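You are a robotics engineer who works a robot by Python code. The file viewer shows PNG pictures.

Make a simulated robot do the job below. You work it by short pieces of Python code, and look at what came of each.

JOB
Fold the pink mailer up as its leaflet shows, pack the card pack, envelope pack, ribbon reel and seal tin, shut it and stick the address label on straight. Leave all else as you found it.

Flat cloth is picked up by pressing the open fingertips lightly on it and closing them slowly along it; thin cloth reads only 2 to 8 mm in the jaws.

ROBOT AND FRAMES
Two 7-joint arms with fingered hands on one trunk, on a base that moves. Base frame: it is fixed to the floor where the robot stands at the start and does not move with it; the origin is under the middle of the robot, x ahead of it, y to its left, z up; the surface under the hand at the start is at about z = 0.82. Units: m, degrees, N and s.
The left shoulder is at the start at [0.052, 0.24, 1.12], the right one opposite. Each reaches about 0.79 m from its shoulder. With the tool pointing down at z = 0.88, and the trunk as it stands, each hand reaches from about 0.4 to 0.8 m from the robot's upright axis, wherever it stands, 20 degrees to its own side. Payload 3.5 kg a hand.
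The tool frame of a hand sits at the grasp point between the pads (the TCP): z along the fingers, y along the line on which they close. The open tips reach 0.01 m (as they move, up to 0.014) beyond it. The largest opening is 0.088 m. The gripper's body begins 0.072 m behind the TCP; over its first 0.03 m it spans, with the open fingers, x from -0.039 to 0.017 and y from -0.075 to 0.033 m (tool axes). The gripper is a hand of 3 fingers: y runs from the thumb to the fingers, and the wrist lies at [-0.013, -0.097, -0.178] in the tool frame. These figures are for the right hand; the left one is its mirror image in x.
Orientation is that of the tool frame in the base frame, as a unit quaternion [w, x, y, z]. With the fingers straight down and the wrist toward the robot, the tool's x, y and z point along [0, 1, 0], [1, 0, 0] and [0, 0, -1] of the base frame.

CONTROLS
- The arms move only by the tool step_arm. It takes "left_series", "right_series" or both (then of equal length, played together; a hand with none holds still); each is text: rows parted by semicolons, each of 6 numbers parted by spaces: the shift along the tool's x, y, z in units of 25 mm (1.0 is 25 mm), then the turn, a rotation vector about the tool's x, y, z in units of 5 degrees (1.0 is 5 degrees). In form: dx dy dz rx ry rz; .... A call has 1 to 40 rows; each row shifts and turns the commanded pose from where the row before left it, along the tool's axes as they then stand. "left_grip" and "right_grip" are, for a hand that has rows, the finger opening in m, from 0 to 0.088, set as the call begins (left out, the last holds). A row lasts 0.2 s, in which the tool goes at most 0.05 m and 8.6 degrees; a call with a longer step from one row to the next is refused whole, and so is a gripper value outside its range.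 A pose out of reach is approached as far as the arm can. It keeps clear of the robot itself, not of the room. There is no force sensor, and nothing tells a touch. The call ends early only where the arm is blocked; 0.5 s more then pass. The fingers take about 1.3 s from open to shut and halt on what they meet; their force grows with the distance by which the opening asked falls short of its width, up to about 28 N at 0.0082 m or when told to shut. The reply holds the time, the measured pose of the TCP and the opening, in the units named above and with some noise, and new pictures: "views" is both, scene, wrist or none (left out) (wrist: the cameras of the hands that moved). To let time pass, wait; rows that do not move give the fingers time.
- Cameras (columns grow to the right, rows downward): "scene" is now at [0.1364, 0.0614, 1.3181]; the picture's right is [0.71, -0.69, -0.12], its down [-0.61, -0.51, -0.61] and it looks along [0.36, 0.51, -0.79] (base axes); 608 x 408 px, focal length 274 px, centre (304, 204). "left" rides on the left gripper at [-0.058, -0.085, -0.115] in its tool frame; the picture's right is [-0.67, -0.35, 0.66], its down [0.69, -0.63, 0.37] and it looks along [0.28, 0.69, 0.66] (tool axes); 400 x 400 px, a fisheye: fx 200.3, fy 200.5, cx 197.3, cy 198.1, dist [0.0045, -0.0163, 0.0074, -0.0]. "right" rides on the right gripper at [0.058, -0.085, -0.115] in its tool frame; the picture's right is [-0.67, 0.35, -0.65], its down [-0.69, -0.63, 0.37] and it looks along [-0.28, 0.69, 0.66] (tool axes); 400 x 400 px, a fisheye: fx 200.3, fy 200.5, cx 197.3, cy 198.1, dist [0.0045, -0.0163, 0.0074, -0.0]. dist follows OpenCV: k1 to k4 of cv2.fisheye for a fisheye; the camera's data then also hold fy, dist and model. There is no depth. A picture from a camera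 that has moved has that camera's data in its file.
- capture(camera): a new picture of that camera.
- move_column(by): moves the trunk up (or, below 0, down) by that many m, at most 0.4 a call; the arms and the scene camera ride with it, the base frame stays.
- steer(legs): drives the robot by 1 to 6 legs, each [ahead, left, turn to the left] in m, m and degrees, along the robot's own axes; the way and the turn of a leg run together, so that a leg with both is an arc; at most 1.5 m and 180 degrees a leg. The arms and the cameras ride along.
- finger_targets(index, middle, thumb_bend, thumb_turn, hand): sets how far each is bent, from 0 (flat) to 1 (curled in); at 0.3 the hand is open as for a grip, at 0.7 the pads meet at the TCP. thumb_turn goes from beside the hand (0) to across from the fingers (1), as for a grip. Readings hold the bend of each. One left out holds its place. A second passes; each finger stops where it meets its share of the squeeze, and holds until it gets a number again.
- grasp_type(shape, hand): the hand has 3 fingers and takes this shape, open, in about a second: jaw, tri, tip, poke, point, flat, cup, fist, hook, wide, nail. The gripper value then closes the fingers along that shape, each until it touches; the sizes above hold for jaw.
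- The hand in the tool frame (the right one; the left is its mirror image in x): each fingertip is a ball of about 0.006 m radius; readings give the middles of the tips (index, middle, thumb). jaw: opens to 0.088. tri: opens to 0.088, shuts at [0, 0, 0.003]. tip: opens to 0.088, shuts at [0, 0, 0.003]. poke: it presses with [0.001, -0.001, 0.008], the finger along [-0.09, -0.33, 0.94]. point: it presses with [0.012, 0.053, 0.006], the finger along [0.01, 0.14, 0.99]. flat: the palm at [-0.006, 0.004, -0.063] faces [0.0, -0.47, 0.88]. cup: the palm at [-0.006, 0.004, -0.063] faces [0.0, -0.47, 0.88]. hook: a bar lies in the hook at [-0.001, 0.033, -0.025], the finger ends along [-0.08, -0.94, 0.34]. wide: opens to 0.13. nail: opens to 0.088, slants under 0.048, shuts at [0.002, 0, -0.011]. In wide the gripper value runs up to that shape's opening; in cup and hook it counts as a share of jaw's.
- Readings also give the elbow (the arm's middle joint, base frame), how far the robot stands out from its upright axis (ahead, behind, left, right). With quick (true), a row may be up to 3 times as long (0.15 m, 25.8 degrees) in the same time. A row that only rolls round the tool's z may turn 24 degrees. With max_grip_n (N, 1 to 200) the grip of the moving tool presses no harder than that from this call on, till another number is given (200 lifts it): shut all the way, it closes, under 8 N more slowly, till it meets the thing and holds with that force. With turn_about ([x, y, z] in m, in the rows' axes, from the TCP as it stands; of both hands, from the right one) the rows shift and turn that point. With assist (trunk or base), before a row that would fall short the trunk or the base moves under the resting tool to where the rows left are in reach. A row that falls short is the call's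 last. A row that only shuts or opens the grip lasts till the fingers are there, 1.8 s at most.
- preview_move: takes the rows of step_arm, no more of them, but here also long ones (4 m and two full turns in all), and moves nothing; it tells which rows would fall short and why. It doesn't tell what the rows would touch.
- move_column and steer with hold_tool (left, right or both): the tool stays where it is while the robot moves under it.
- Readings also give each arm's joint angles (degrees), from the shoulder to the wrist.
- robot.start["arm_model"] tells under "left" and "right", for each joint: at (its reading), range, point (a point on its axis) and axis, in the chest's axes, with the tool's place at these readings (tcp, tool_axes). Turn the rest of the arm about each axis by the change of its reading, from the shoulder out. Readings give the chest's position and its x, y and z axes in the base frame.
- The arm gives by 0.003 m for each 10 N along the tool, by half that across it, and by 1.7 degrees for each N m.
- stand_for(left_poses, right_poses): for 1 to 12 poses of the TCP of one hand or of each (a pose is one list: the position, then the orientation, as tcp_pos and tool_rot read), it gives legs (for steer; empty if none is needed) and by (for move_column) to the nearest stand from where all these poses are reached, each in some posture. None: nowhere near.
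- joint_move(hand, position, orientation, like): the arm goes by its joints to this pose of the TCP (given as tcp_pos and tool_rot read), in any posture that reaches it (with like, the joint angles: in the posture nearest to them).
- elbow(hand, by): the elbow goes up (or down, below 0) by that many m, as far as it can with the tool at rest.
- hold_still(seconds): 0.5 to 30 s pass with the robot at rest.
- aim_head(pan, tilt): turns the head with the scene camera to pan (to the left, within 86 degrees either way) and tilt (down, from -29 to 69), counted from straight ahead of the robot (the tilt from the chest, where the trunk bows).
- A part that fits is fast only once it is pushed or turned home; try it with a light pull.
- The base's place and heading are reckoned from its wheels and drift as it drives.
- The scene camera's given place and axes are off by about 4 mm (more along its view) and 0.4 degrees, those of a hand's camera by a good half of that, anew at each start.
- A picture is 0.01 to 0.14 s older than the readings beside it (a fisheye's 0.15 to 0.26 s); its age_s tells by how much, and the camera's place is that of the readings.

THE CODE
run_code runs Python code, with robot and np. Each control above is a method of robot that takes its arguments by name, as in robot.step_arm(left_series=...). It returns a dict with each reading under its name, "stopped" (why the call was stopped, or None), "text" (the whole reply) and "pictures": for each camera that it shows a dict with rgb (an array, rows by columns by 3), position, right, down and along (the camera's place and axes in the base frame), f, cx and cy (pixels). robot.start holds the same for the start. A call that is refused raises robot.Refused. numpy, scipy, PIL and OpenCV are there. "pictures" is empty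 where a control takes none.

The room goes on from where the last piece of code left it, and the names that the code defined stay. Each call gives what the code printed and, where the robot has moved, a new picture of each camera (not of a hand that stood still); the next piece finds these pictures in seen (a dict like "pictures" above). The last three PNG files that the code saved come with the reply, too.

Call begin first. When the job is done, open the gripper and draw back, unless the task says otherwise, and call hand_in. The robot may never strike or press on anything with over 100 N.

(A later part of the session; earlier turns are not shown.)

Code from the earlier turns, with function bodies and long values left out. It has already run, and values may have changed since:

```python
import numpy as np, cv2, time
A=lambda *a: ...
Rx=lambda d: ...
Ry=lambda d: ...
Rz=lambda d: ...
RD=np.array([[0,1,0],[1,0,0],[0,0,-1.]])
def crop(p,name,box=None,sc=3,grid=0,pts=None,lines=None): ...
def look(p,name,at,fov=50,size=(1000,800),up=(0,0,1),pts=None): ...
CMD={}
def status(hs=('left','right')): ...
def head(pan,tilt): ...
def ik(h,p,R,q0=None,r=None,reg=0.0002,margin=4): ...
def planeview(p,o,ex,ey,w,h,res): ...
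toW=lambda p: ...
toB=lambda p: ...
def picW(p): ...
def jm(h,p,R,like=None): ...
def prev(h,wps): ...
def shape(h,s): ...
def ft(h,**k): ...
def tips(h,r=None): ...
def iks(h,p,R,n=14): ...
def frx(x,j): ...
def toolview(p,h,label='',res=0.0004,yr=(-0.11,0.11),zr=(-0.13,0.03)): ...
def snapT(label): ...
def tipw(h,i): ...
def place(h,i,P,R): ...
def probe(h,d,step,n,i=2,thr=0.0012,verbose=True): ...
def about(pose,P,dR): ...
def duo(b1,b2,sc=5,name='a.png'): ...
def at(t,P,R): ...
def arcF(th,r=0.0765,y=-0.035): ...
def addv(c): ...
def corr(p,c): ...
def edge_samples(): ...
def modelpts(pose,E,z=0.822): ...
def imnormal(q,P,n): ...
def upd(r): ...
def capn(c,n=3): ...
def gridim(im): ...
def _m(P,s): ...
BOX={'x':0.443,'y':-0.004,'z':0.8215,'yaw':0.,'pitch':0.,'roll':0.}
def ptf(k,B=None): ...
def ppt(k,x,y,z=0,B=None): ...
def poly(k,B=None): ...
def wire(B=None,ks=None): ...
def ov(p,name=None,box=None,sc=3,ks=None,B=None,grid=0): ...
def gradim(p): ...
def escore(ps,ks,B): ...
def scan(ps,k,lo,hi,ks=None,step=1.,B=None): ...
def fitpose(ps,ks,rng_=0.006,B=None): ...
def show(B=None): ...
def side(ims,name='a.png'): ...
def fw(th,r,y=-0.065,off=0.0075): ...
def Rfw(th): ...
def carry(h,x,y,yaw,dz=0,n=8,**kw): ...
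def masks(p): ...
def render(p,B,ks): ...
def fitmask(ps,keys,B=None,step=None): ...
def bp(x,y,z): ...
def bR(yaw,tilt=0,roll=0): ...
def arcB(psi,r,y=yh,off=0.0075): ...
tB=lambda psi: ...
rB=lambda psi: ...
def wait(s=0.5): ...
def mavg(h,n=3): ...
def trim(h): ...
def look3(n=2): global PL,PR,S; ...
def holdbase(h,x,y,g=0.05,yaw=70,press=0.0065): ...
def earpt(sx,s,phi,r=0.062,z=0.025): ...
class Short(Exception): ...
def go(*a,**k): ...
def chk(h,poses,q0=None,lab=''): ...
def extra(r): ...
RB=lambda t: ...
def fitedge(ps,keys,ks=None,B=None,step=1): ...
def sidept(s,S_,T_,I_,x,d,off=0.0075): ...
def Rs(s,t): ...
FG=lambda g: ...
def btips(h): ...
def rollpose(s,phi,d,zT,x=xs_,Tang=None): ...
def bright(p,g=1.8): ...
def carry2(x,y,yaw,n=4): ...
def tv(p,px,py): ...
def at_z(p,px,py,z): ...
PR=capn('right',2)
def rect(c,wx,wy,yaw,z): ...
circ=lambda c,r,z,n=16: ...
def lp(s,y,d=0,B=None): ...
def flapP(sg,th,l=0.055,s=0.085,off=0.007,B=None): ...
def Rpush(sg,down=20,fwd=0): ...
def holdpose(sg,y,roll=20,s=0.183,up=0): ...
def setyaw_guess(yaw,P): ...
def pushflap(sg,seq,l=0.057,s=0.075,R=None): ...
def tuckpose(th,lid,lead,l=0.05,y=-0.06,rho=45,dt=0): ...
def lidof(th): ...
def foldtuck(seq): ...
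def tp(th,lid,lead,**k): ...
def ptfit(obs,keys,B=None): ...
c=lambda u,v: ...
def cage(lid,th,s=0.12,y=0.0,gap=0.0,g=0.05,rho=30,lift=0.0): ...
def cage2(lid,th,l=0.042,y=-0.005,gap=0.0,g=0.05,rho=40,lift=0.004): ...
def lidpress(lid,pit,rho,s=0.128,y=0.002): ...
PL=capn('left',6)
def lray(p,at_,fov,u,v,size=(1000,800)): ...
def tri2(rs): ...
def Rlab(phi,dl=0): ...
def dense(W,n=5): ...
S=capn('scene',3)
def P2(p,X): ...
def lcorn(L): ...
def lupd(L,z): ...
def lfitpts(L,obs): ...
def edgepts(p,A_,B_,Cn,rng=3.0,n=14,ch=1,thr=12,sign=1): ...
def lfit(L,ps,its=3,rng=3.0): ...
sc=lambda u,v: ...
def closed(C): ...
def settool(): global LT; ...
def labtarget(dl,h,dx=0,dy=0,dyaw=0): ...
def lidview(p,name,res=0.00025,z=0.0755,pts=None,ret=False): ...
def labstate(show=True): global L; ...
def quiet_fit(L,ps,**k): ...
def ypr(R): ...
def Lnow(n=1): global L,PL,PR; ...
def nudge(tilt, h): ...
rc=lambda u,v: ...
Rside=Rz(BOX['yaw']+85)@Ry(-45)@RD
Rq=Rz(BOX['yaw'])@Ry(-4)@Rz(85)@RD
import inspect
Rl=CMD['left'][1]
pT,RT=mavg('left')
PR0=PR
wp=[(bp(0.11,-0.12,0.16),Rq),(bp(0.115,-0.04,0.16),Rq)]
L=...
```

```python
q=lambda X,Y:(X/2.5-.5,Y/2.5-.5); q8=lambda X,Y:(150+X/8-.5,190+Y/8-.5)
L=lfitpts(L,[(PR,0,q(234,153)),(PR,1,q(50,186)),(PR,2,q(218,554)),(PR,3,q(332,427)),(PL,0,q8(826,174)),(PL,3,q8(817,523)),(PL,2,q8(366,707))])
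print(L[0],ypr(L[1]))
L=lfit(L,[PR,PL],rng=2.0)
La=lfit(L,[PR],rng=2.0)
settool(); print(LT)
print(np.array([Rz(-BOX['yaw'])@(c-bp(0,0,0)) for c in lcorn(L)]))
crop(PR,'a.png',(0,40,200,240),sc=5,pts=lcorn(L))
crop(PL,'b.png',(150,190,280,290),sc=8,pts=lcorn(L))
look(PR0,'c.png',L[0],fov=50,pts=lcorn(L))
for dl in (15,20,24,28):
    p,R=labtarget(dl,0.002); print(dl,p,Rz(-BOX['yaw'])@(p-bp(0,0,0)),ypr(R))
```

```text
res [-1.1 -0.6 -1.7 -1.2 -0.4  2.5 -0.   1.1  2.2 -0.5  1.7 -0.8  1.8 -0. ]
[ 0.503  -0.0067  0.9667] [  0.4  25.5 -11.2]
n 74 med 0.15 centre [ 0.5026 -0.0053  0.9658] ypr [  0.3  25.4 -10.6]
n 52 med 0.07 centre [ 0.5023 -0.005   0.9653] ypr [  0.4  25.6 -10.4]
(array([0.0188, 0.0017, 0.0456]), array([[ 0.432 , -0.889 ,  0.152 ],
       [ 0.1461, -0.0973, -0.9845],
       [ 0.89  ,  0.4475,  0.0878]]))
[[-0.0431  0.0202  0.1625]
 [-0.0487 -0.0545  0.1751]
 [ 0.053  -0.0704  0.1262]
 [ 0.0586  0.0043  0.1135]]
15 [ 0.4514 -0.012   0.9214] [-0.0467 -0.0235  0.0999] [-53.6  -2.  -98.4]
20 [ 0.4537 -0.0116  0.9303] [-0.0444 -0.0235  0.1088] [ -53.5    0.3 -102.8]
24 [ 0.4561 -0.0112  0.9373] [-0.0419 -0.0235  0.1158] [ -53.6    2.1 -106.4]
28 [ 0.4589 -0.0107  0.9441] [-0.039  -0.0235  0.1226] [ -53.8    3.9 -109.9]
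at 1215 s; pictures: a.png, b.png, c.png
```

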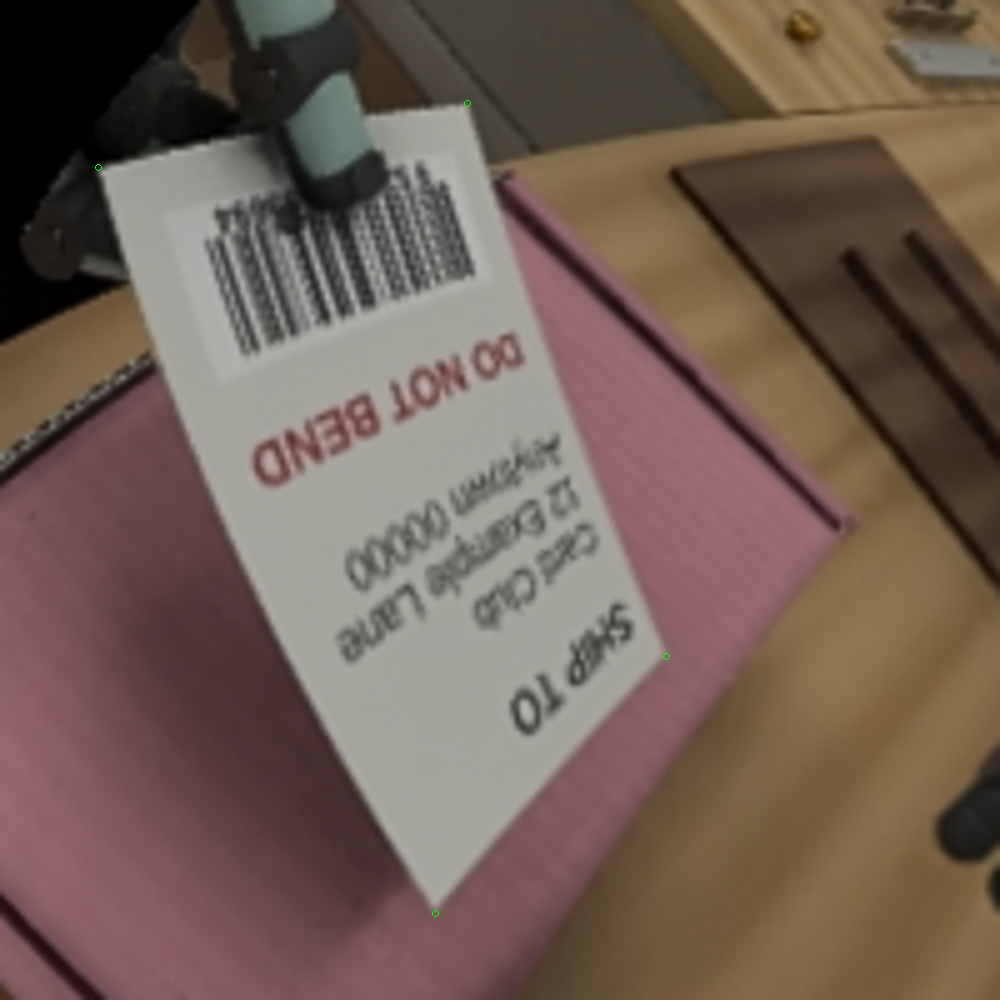

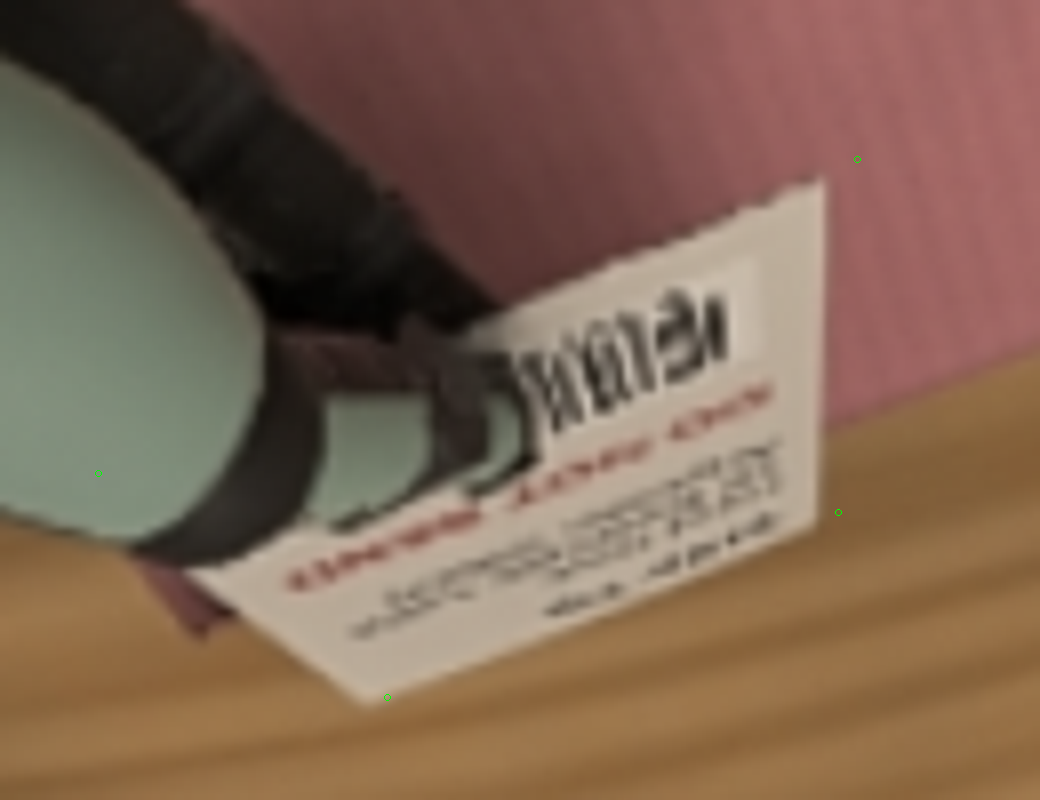

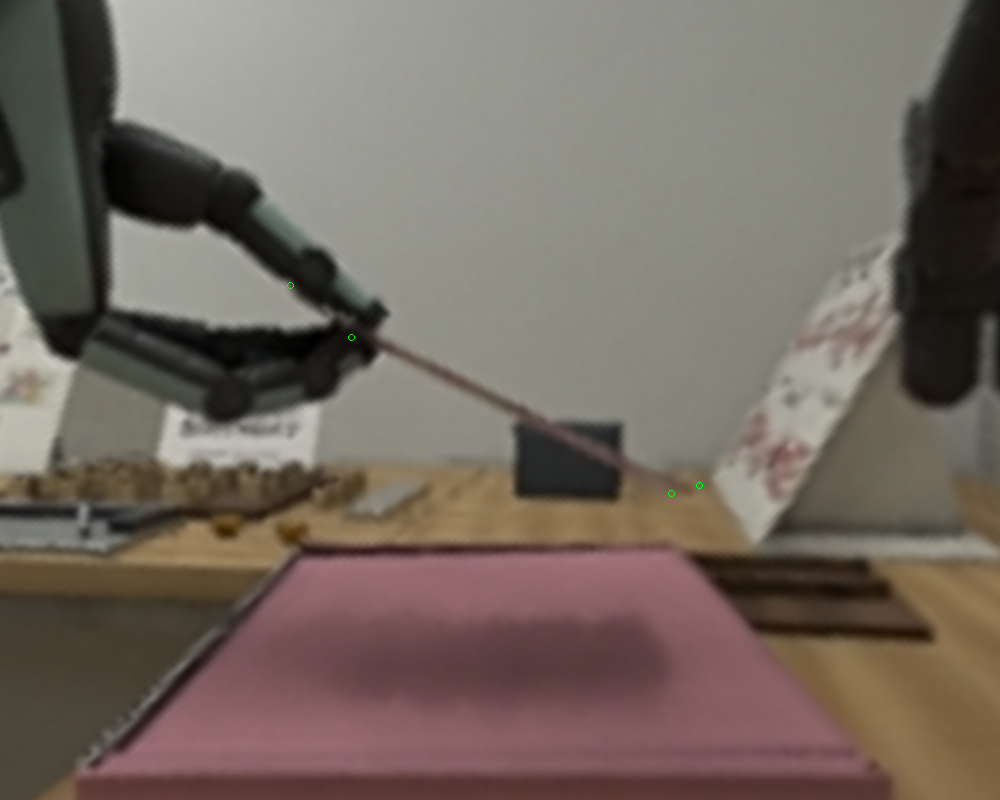

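```python
def lb(L): return np.array([Rz(-BOX['yaw'])@(c-bp(0,0,0)) for c in lcorn(L)])
def lmeas(show=True):
    global L
    look3(4); pT,RT=mavg('left'); L0=(pT+RT@LT[0],RT@LT[1]); L=lfit(L0,[PR],rng=3.0)
    print('shift vs predicted mm',np.round((L[0]-L0[0])*1000,1),'box ypr',ypr(Rz(-BOX['yaw'])@L[1])); print(lb(L))
    if show: crop(PR,'a.png',(0,40,240,280),sc=4,pts=lcorn(L)); lidview(PR,'b.png')
L=La; settool()
t=labtarget(23,0.015)
print(t[0],ypr(t[1]))
if prev('left',[t]): go(left=t,v=0.03,w=10)
trim('left')
go(right=(bp(0.115,-0.04,0.13),Rq),v=0.05)
lmeas()
```

```text
[ 0.4557 -0.0116  0.949 ] [ -53.6    1.5 -105.5]
every row is in reach
l p [ 0.4579 -0.0128  0.9486] err_mm [ 2.2 -1.2 -0.4] dang 0.2 w 0.0003 j [114.0, 12.3, -98.5, 93.5, 114.7, -112.0, -2.7] t 1215.9
trim left [ 2.2 -1.2 -0.4] 0.23
r p [ 0.614  -0.0027  0.951 ] err_mm [ 0.4 -0.3 -0.5] dang 0.3 w 0.0406 j [96.4, 29.5, -82.2, 49.2, -71.3, 72.4, 93.0] t 1217.4
n 52 med 0.05 centre [ 0.5016 -0.0019  0.931 ] ypr [ 8.6 23.3  0.9]
shift vs predicted mm [ 1.5 -2.  -2.5] box ypr [-0.6 23.3  0.9]
[[-0.0472  0.017   0.1326]
 [-0.0485 -0.059   0.1314]
 [ 0.0562 -0.0602  0.0864]
 [ 0.0575  0.0158  0.0875]]
at 1217 s; pictures: scene, right, left, a.png, b.png
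```

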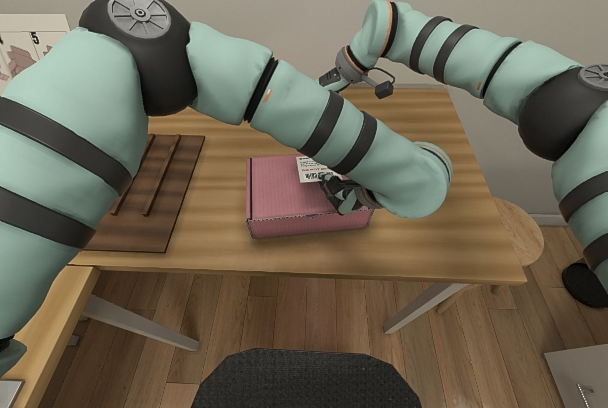

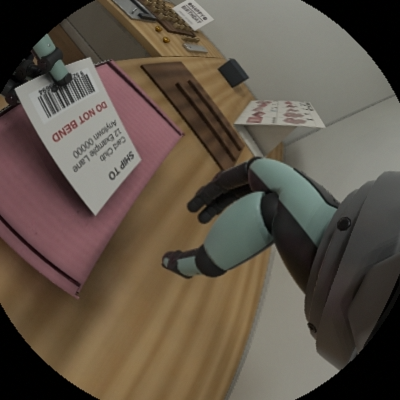

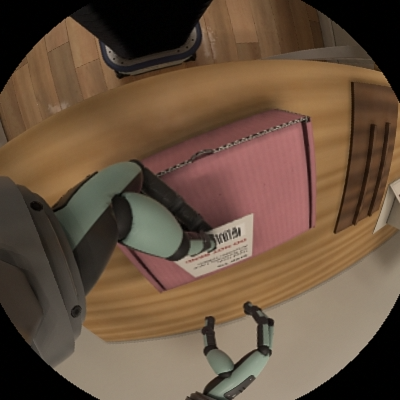

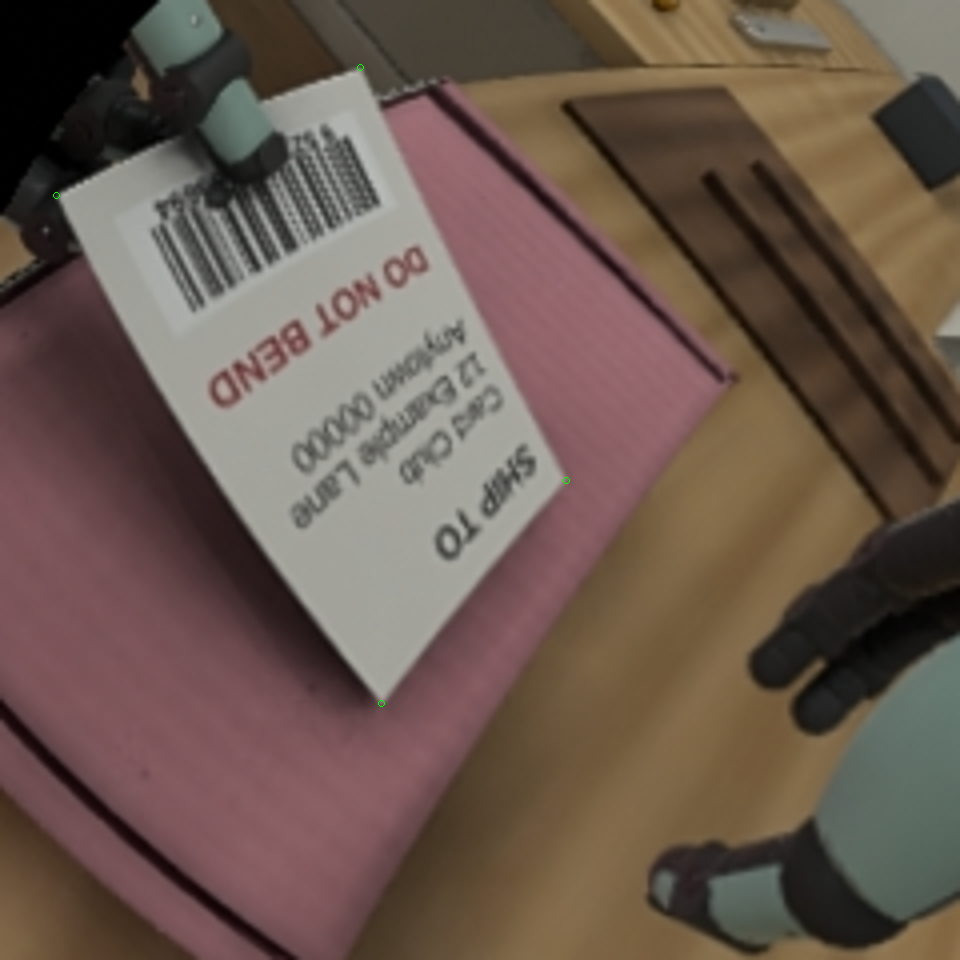

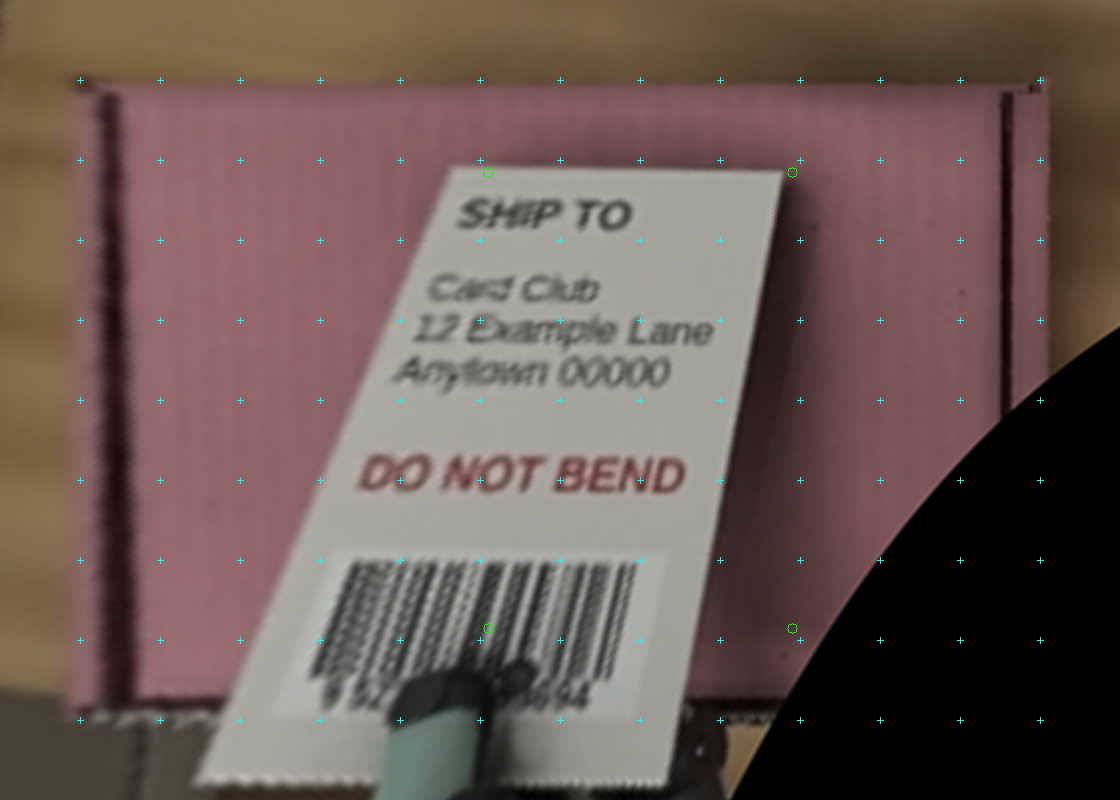

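```python
settool()
t=labtarget(22,0.002,dyaw=0.2)
print(t[0]-CMD['left'][0],ypr(t[1]))
assert np.linalg.norm(t[0]-CMD['left'][0])<0.02 and t[0][2]>0.930
if prev('left',[t]): go(left=t,v=0.015,w=5)
trim('left')
lmeas()
print(btips('left'))
```

```text
[-0.002   0.0011 -0.0124] [ -52.6    0.2 -104.7]
every row is in reach
l p [ 0.453  -0.0112  0.9366] err_mm [-0.7 -0.7  0.1] dang 0.2 w 0.0003 j [113.3, 11.4, -100.0, 94.0, 113.2, -111.3, 0.0] t 1218.0
trim left [-0.7 -0.7  0.1] 0.24
n 52 med 0.06 centre [ 0.5004 -0.0003  0.9197] ypr [ 9.3 22.3  0.2]
shift vs predicted mm [-0.5 -1.5  0.9] box ypr [ 0.1 22.3  0.2]
[[-0.0492  0.0181  0.12  ]
 [-0.0491 -0.0579  0.1197]
 [ 0.0564 -0.0577  0.0765]
 [ 0.0563  0.0183  0.0767]]
[[-0.0434 -0.0173  0.1139]
 [-0.0381 -0.0272  0.1094]
 [-0.0389 -0.0206  0.1193]]
at 1218 s; pictures: scene, left, a.png, b.png
```

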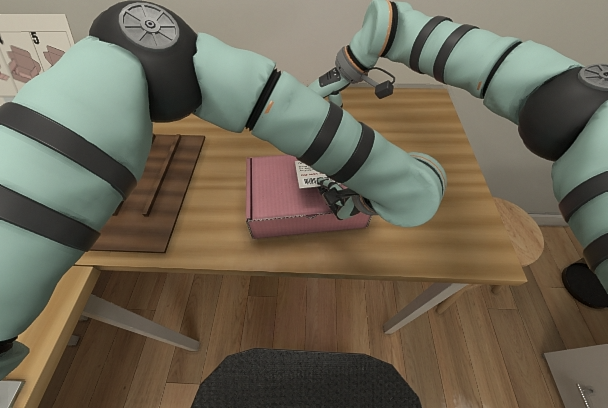

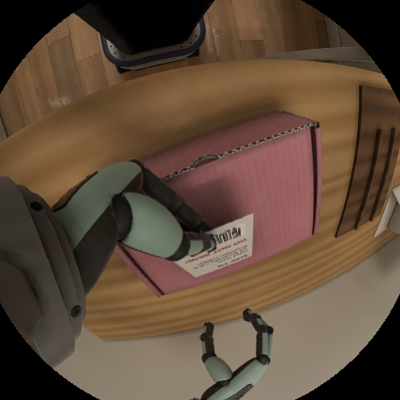

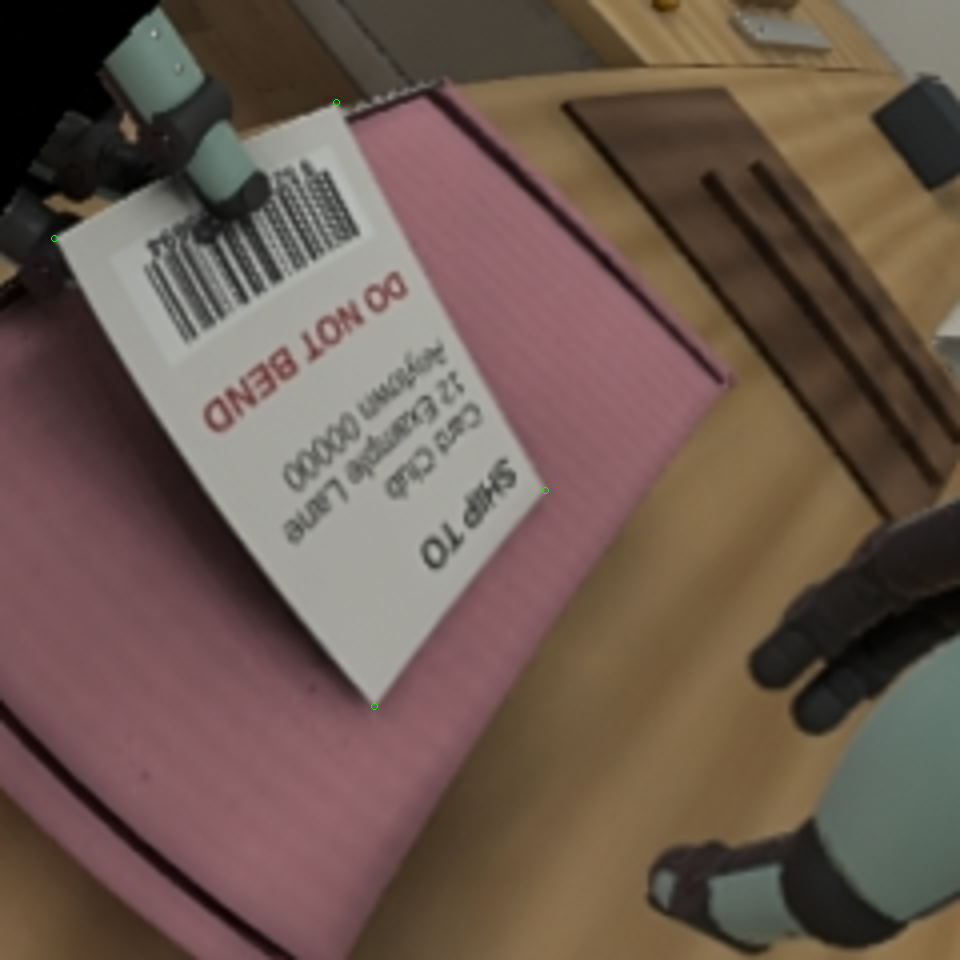

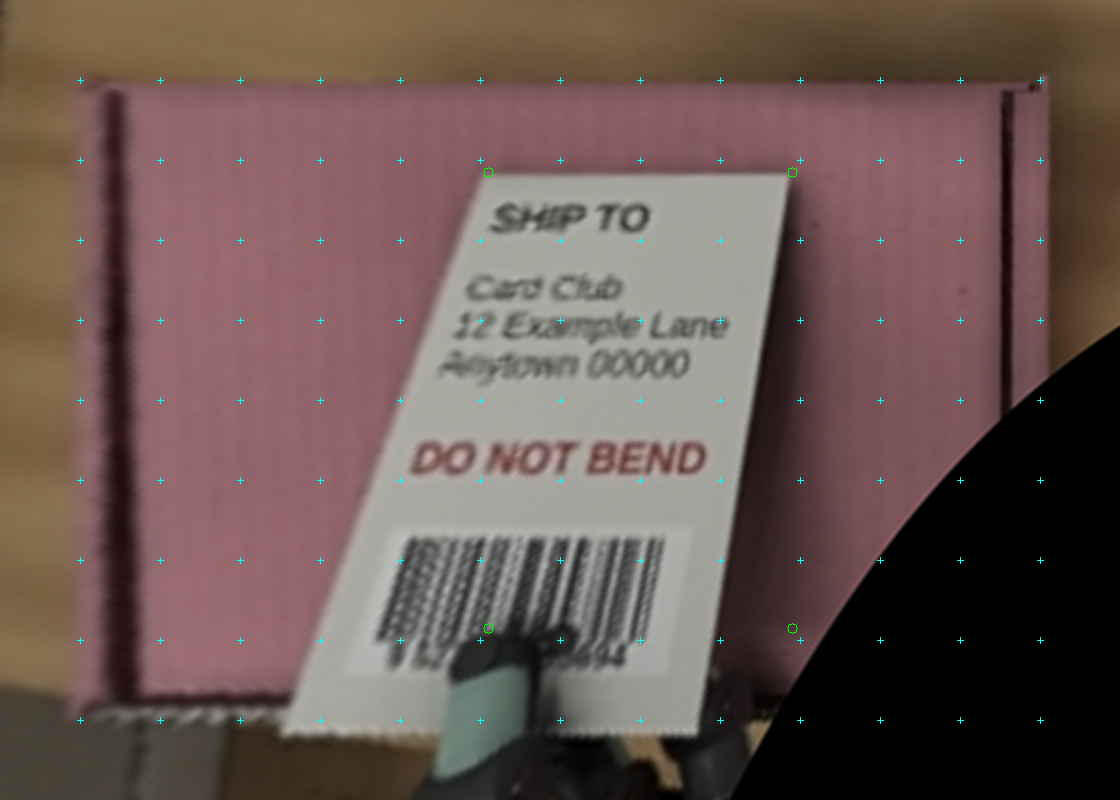

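```python
go(right=[(bp(0.075,-0.025,0.115),Rq),(bp(0.053,-0.02,0.10),Rq)],v=0.04)
trim('right')
go(right=(bp(0.053,-0.02,0.092),Rq),v=0.015)
print(btips('right'))
look3(3)
look(PR,'a.png',bp(0.05,-0.02,0.08),fov=50,pts=lcorn(L))
look(PL,'b.png',bp(0.05,-0.02,0.08),fov=40,pts=lcorn(L))
```

```text
r p [0.5479 0.0067 0.9208] err_mm [-1.3 -0.7 -0.7] dang 0.5 w 0.0406 j [93.2, 38.4, -84.1, 75.3, -75.4, 57.3, 112.5] t 1219.5
trim right [-1.3 -0.7 -0.7] 0.46
r p [0.55   0.0081 0.9137] err_mm [0.8 0.6 0.2] dang 0.4 w 0.0406 j [92.6, 37.5, -84.1, 74.0, -75.1, 57.3, 112.2] t 1220.7
[[ 0.0514  0.0074  0.0887]
 [ 0.0655  0.0059  0.0891]
 [ 0.0524 -0.0467  0.0901]]
at 1221 s; pictures: scene, right, a.png, b.png
```

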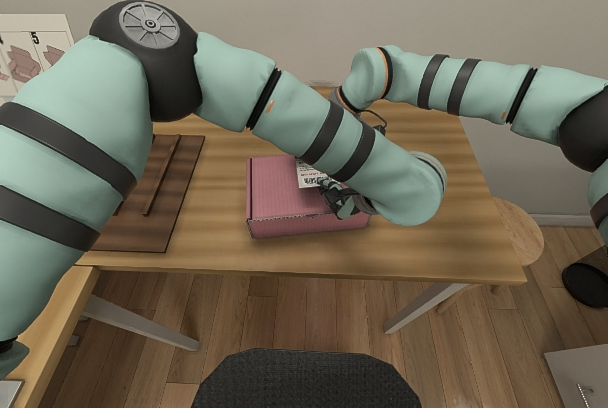

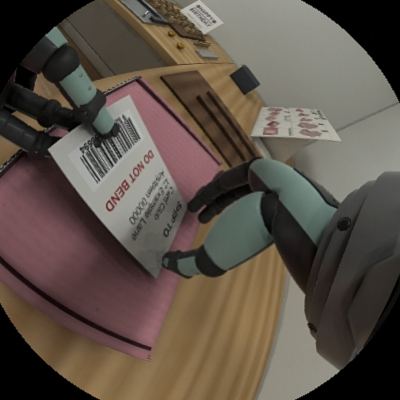

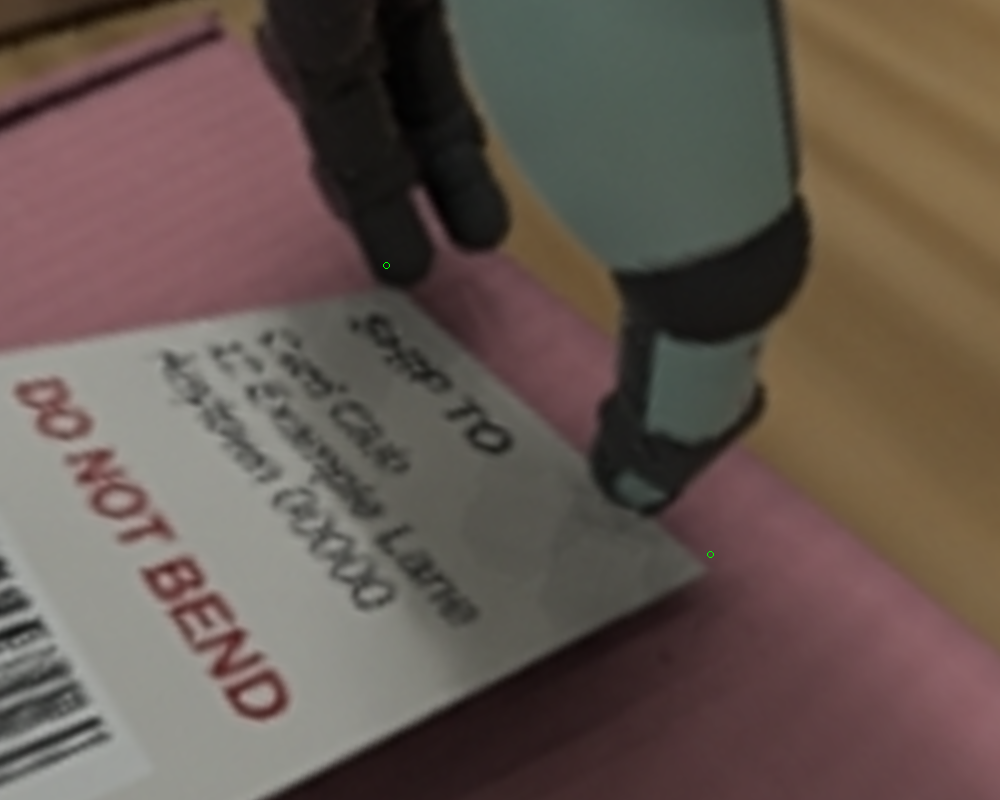

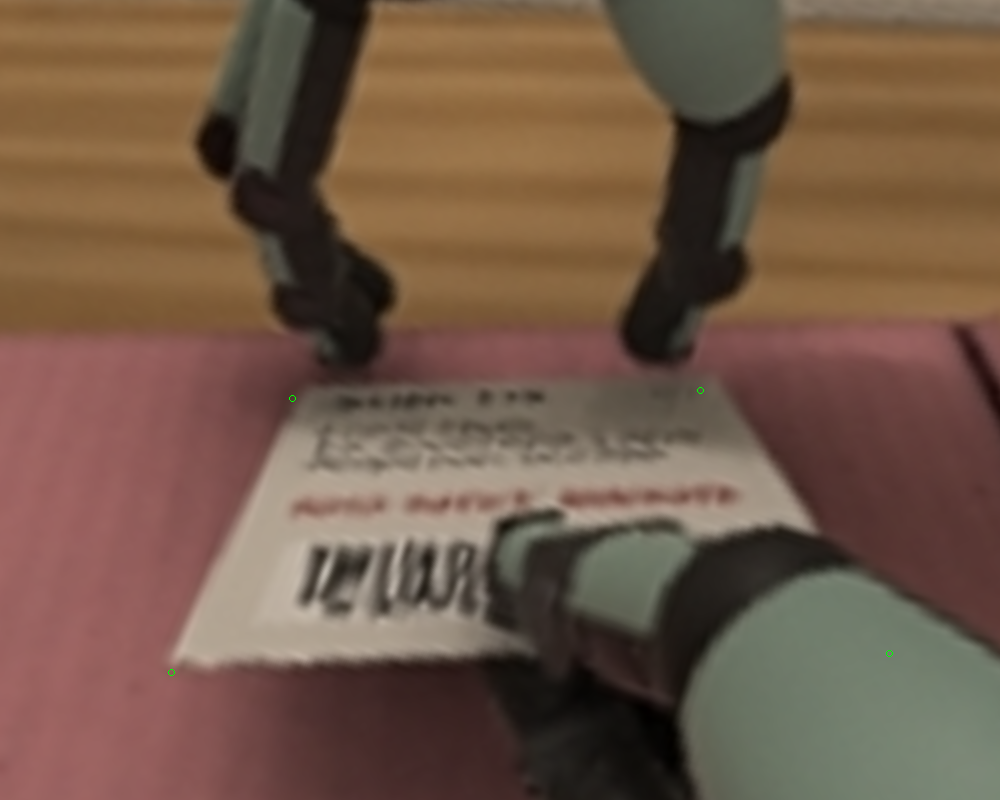

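```python
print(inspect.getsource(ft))
go(right=(bp(0.051,-0.02,0.0885),Rq),v=0.01)
print(mavg('right')[0]-bp(0.051,-0.02,0.0885))
go(right=(bp(0.051,-0.02,0.0862),Rq),v=0.01)
print(mavg('right')[0]-bp(0.051,-0.02,0.0862))
print(btips('right'))
look3(3)
look(PR,'a.png',bp(0.05,-0.02,0.08),fov=50,pts=lcorn(L))
look(PL,'b.png',bp(0.05,-0.02,0.08),fov=40,pts=lcorn(L))
lidview(PR,'c.png')
```

```text
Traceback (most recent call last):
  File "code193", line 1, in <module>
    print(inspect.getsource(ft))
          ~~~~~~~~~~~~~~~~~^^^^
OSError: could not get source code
at 1221 s; pictures: none, as the robot has not moved
```

```python
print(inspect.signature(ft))
go(right=(bp(0.051,-0.02,0.0885),Rq),v=0.01)
print(mavg('right')[0]-bp(0.051,-0.02,0.0885))
go(right=(bp(0.051,-0.02,0.0862),Rq),v=0.01)
print(mavg('right')[0]-bp(0.051,-0.02,0.0862))
print(btips('right'))
look3(3)
look(PR,'a.png',bp(0.05,-0.02,0.08),fov=50,pts=lcorn(L))
look(PL,'b.png',bp(0.05,-0.02,0.08),fov=40,pts=lcorn(L))
lidview(PR,'c.png')
```

```text
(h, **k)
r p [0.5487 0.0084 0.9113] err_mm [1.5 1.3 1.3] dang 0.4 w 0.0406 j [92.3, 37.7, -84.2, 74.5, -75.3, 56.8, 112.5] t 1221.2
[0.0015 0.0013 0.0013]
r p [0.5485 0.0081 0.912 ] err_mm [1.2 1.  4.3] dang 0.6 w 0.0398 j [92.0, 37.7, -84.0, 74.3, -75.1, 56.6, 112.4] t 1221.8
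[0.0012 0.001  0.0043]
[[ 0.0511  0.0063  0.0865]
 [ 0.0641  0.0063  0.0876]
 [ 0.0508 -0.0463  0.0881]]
at 1222 s; pictures: scene, a.png, b.png, c.png
```

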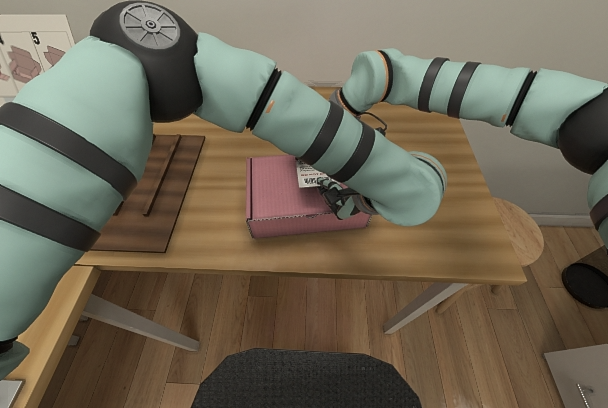

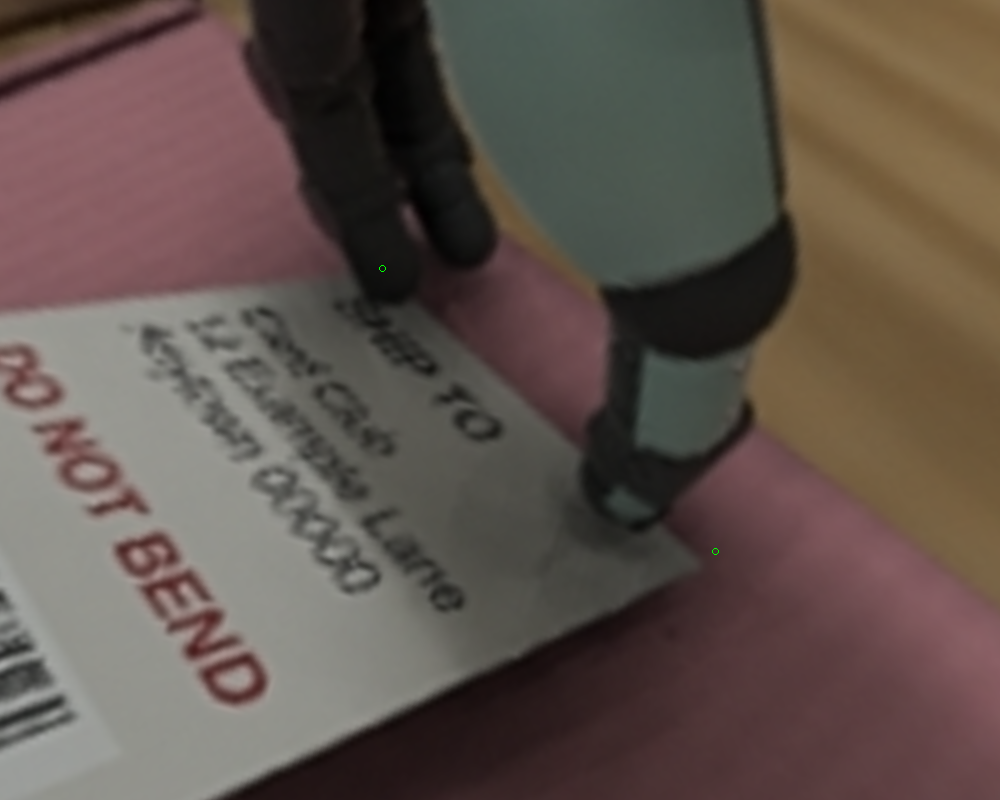

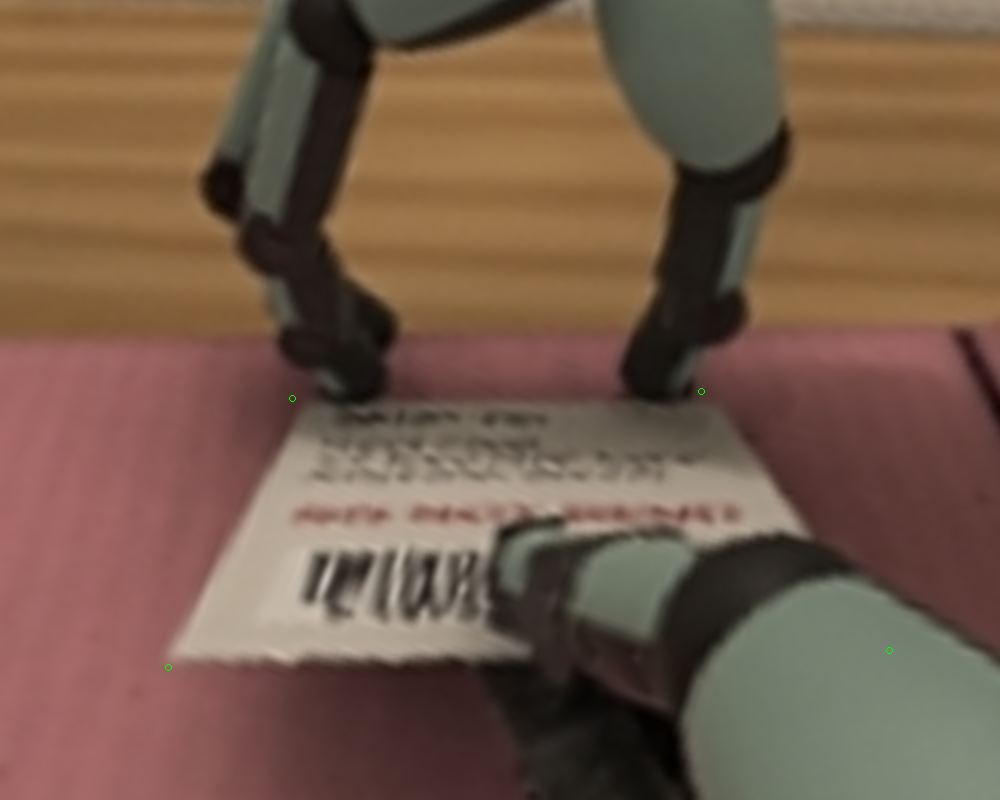

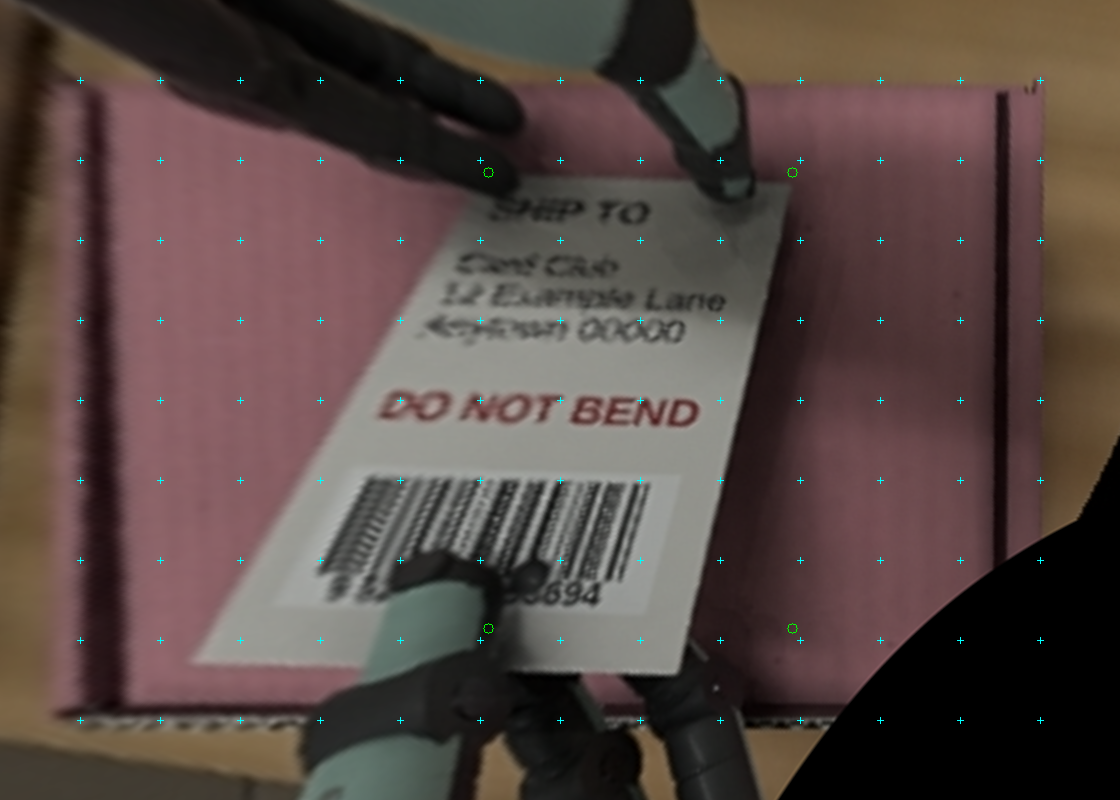

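```python
Rq2=Rz(BOX['yaw'])@Rx(1.8)@Ry(-4)@Rz(85)@RD
go(right=(bp(0.051,-0.02,0.086),Rq2),v=0.01,w=4)
print(btips('right'))
r=robot.hold_still(seconds=0.5)
print({k:v for k,v in r.items() if 'finger' in k or 'bend' in k})
print(r['text'][:1500])
```

```text
r p [0.5497 0.0069 0.911 ] err_mm [ 2.4 -0.2  3.5] dang 0.7 w 0.0396 j [90.8, 38.2, -82.9, 74.5, -74.2, 56.0, 111.4] t 1222.4
[[ 0.0508  0.0059  0.086 ]
 [ 0.0651  0.0049  0.0874]
 [ 0.052  -0.0463  0.0858]]
{'left_bend': [0.72, 0.71, 0.7, 1.0], 'left_fingertips': [[-0.0025, -0.0008, 0.0019], [0.0087, 0.0028, 0.0012], [0.0024, -0.0067, 0.0028]], 'right_bend': [0.52, 0.52, 0.54, 1.0], 'right_fingertips': [[0.006, 0.026, 0.0035], [-0.009, 0.0264, 0.0038], [-0.0007, -0.026, 0.0033]]}
clock: 1222.9
left_tcp_pos: [0.4039, 0.154, 0.9368]
left_tool_rot: [-0.57, 0.741, -0.284, 0.214]
left_width: 0.0003
left_shape: jaw
left_bend: [0.72, 0.71, 0.7, 1.0]
left_fingertips: [[-0.0025, -0.0008, 0.0019], [0.0087, 0.0028, 0.0012], [0.0024, -0.0067, 0.0028]]
left_joint angles: [113.2, 11.5, -100.1, 93.8, 113.4, -111.3, 0.0]
left_elbow: [0.2842, 0.2862, 1.2126]
right_tcp_pos: [0.4953, 0.1874, 0.9113]
right_tool_rot: [0.03, -0.123, 0.992, 0.023]
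right_width: 0.0389
right_shape: jaw
right_bend: [0.52, 0.52, 0.54, 1.0]
right_fingertips: [[0.006, 0.026, 0.0035], [-0.009, 0.0264, 0.0038], [-0.0007, -0.026, 0.0033]]
right_joint angles: [90.9, 38.2, -83.0, 74.5, -74.3, 56.0, 111.4]
right_elbow: [0.3738, -0.1527, 1.1436]
trunk travel left (down, up): [-0.223, 0.232]
robot x, y, heading: [-0.0436, 0.0796, 10.5]
stands out: [0.612, 0.26, 0.307, 0.382]
chest position: [-0.0289, 0.0831, 1.1444]
chest axes: [[0.9719, 0.1825, -0.1484], [-0.1845, 0.9828, 0.0007], [0.1459, 0.0267, 0.9889]]
head pan, tilt: [2.9, 47.9]
at 1223 s; pictures: scene
```

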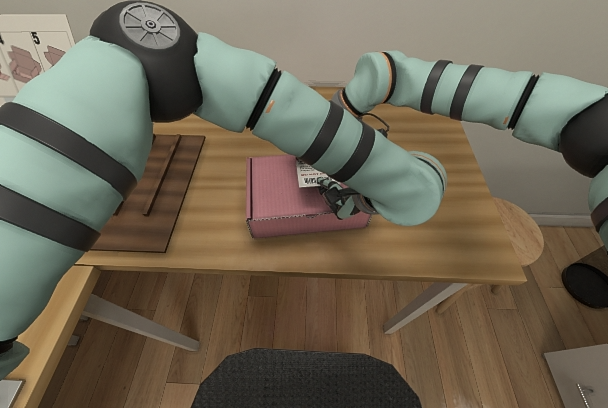

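```python
look3(3); lidview(PR,'c.png')
ft('left',thumb_bend=0.58)
print(btips('left')); print(btips('right'))
look3(3); lidview(PR,'a.png')
look(PR,'b.png',bp(-0.02,-0.02,0.10),fov=60)
```

```text
[[-0.0433 -0.0176  0.1155]
 [-0.0393 -0.0282  0.1121]
 [-0.0351 -0.0198  0.137 ]]
[[ 0.0513  0.0064  0.0874]
 [ 0.0656  0.005   0.0872]
 [ 0.0512 -0.0465  0.0862]]
at 1224 s; pictures: scene, left, c.png, a.png, b.png
```

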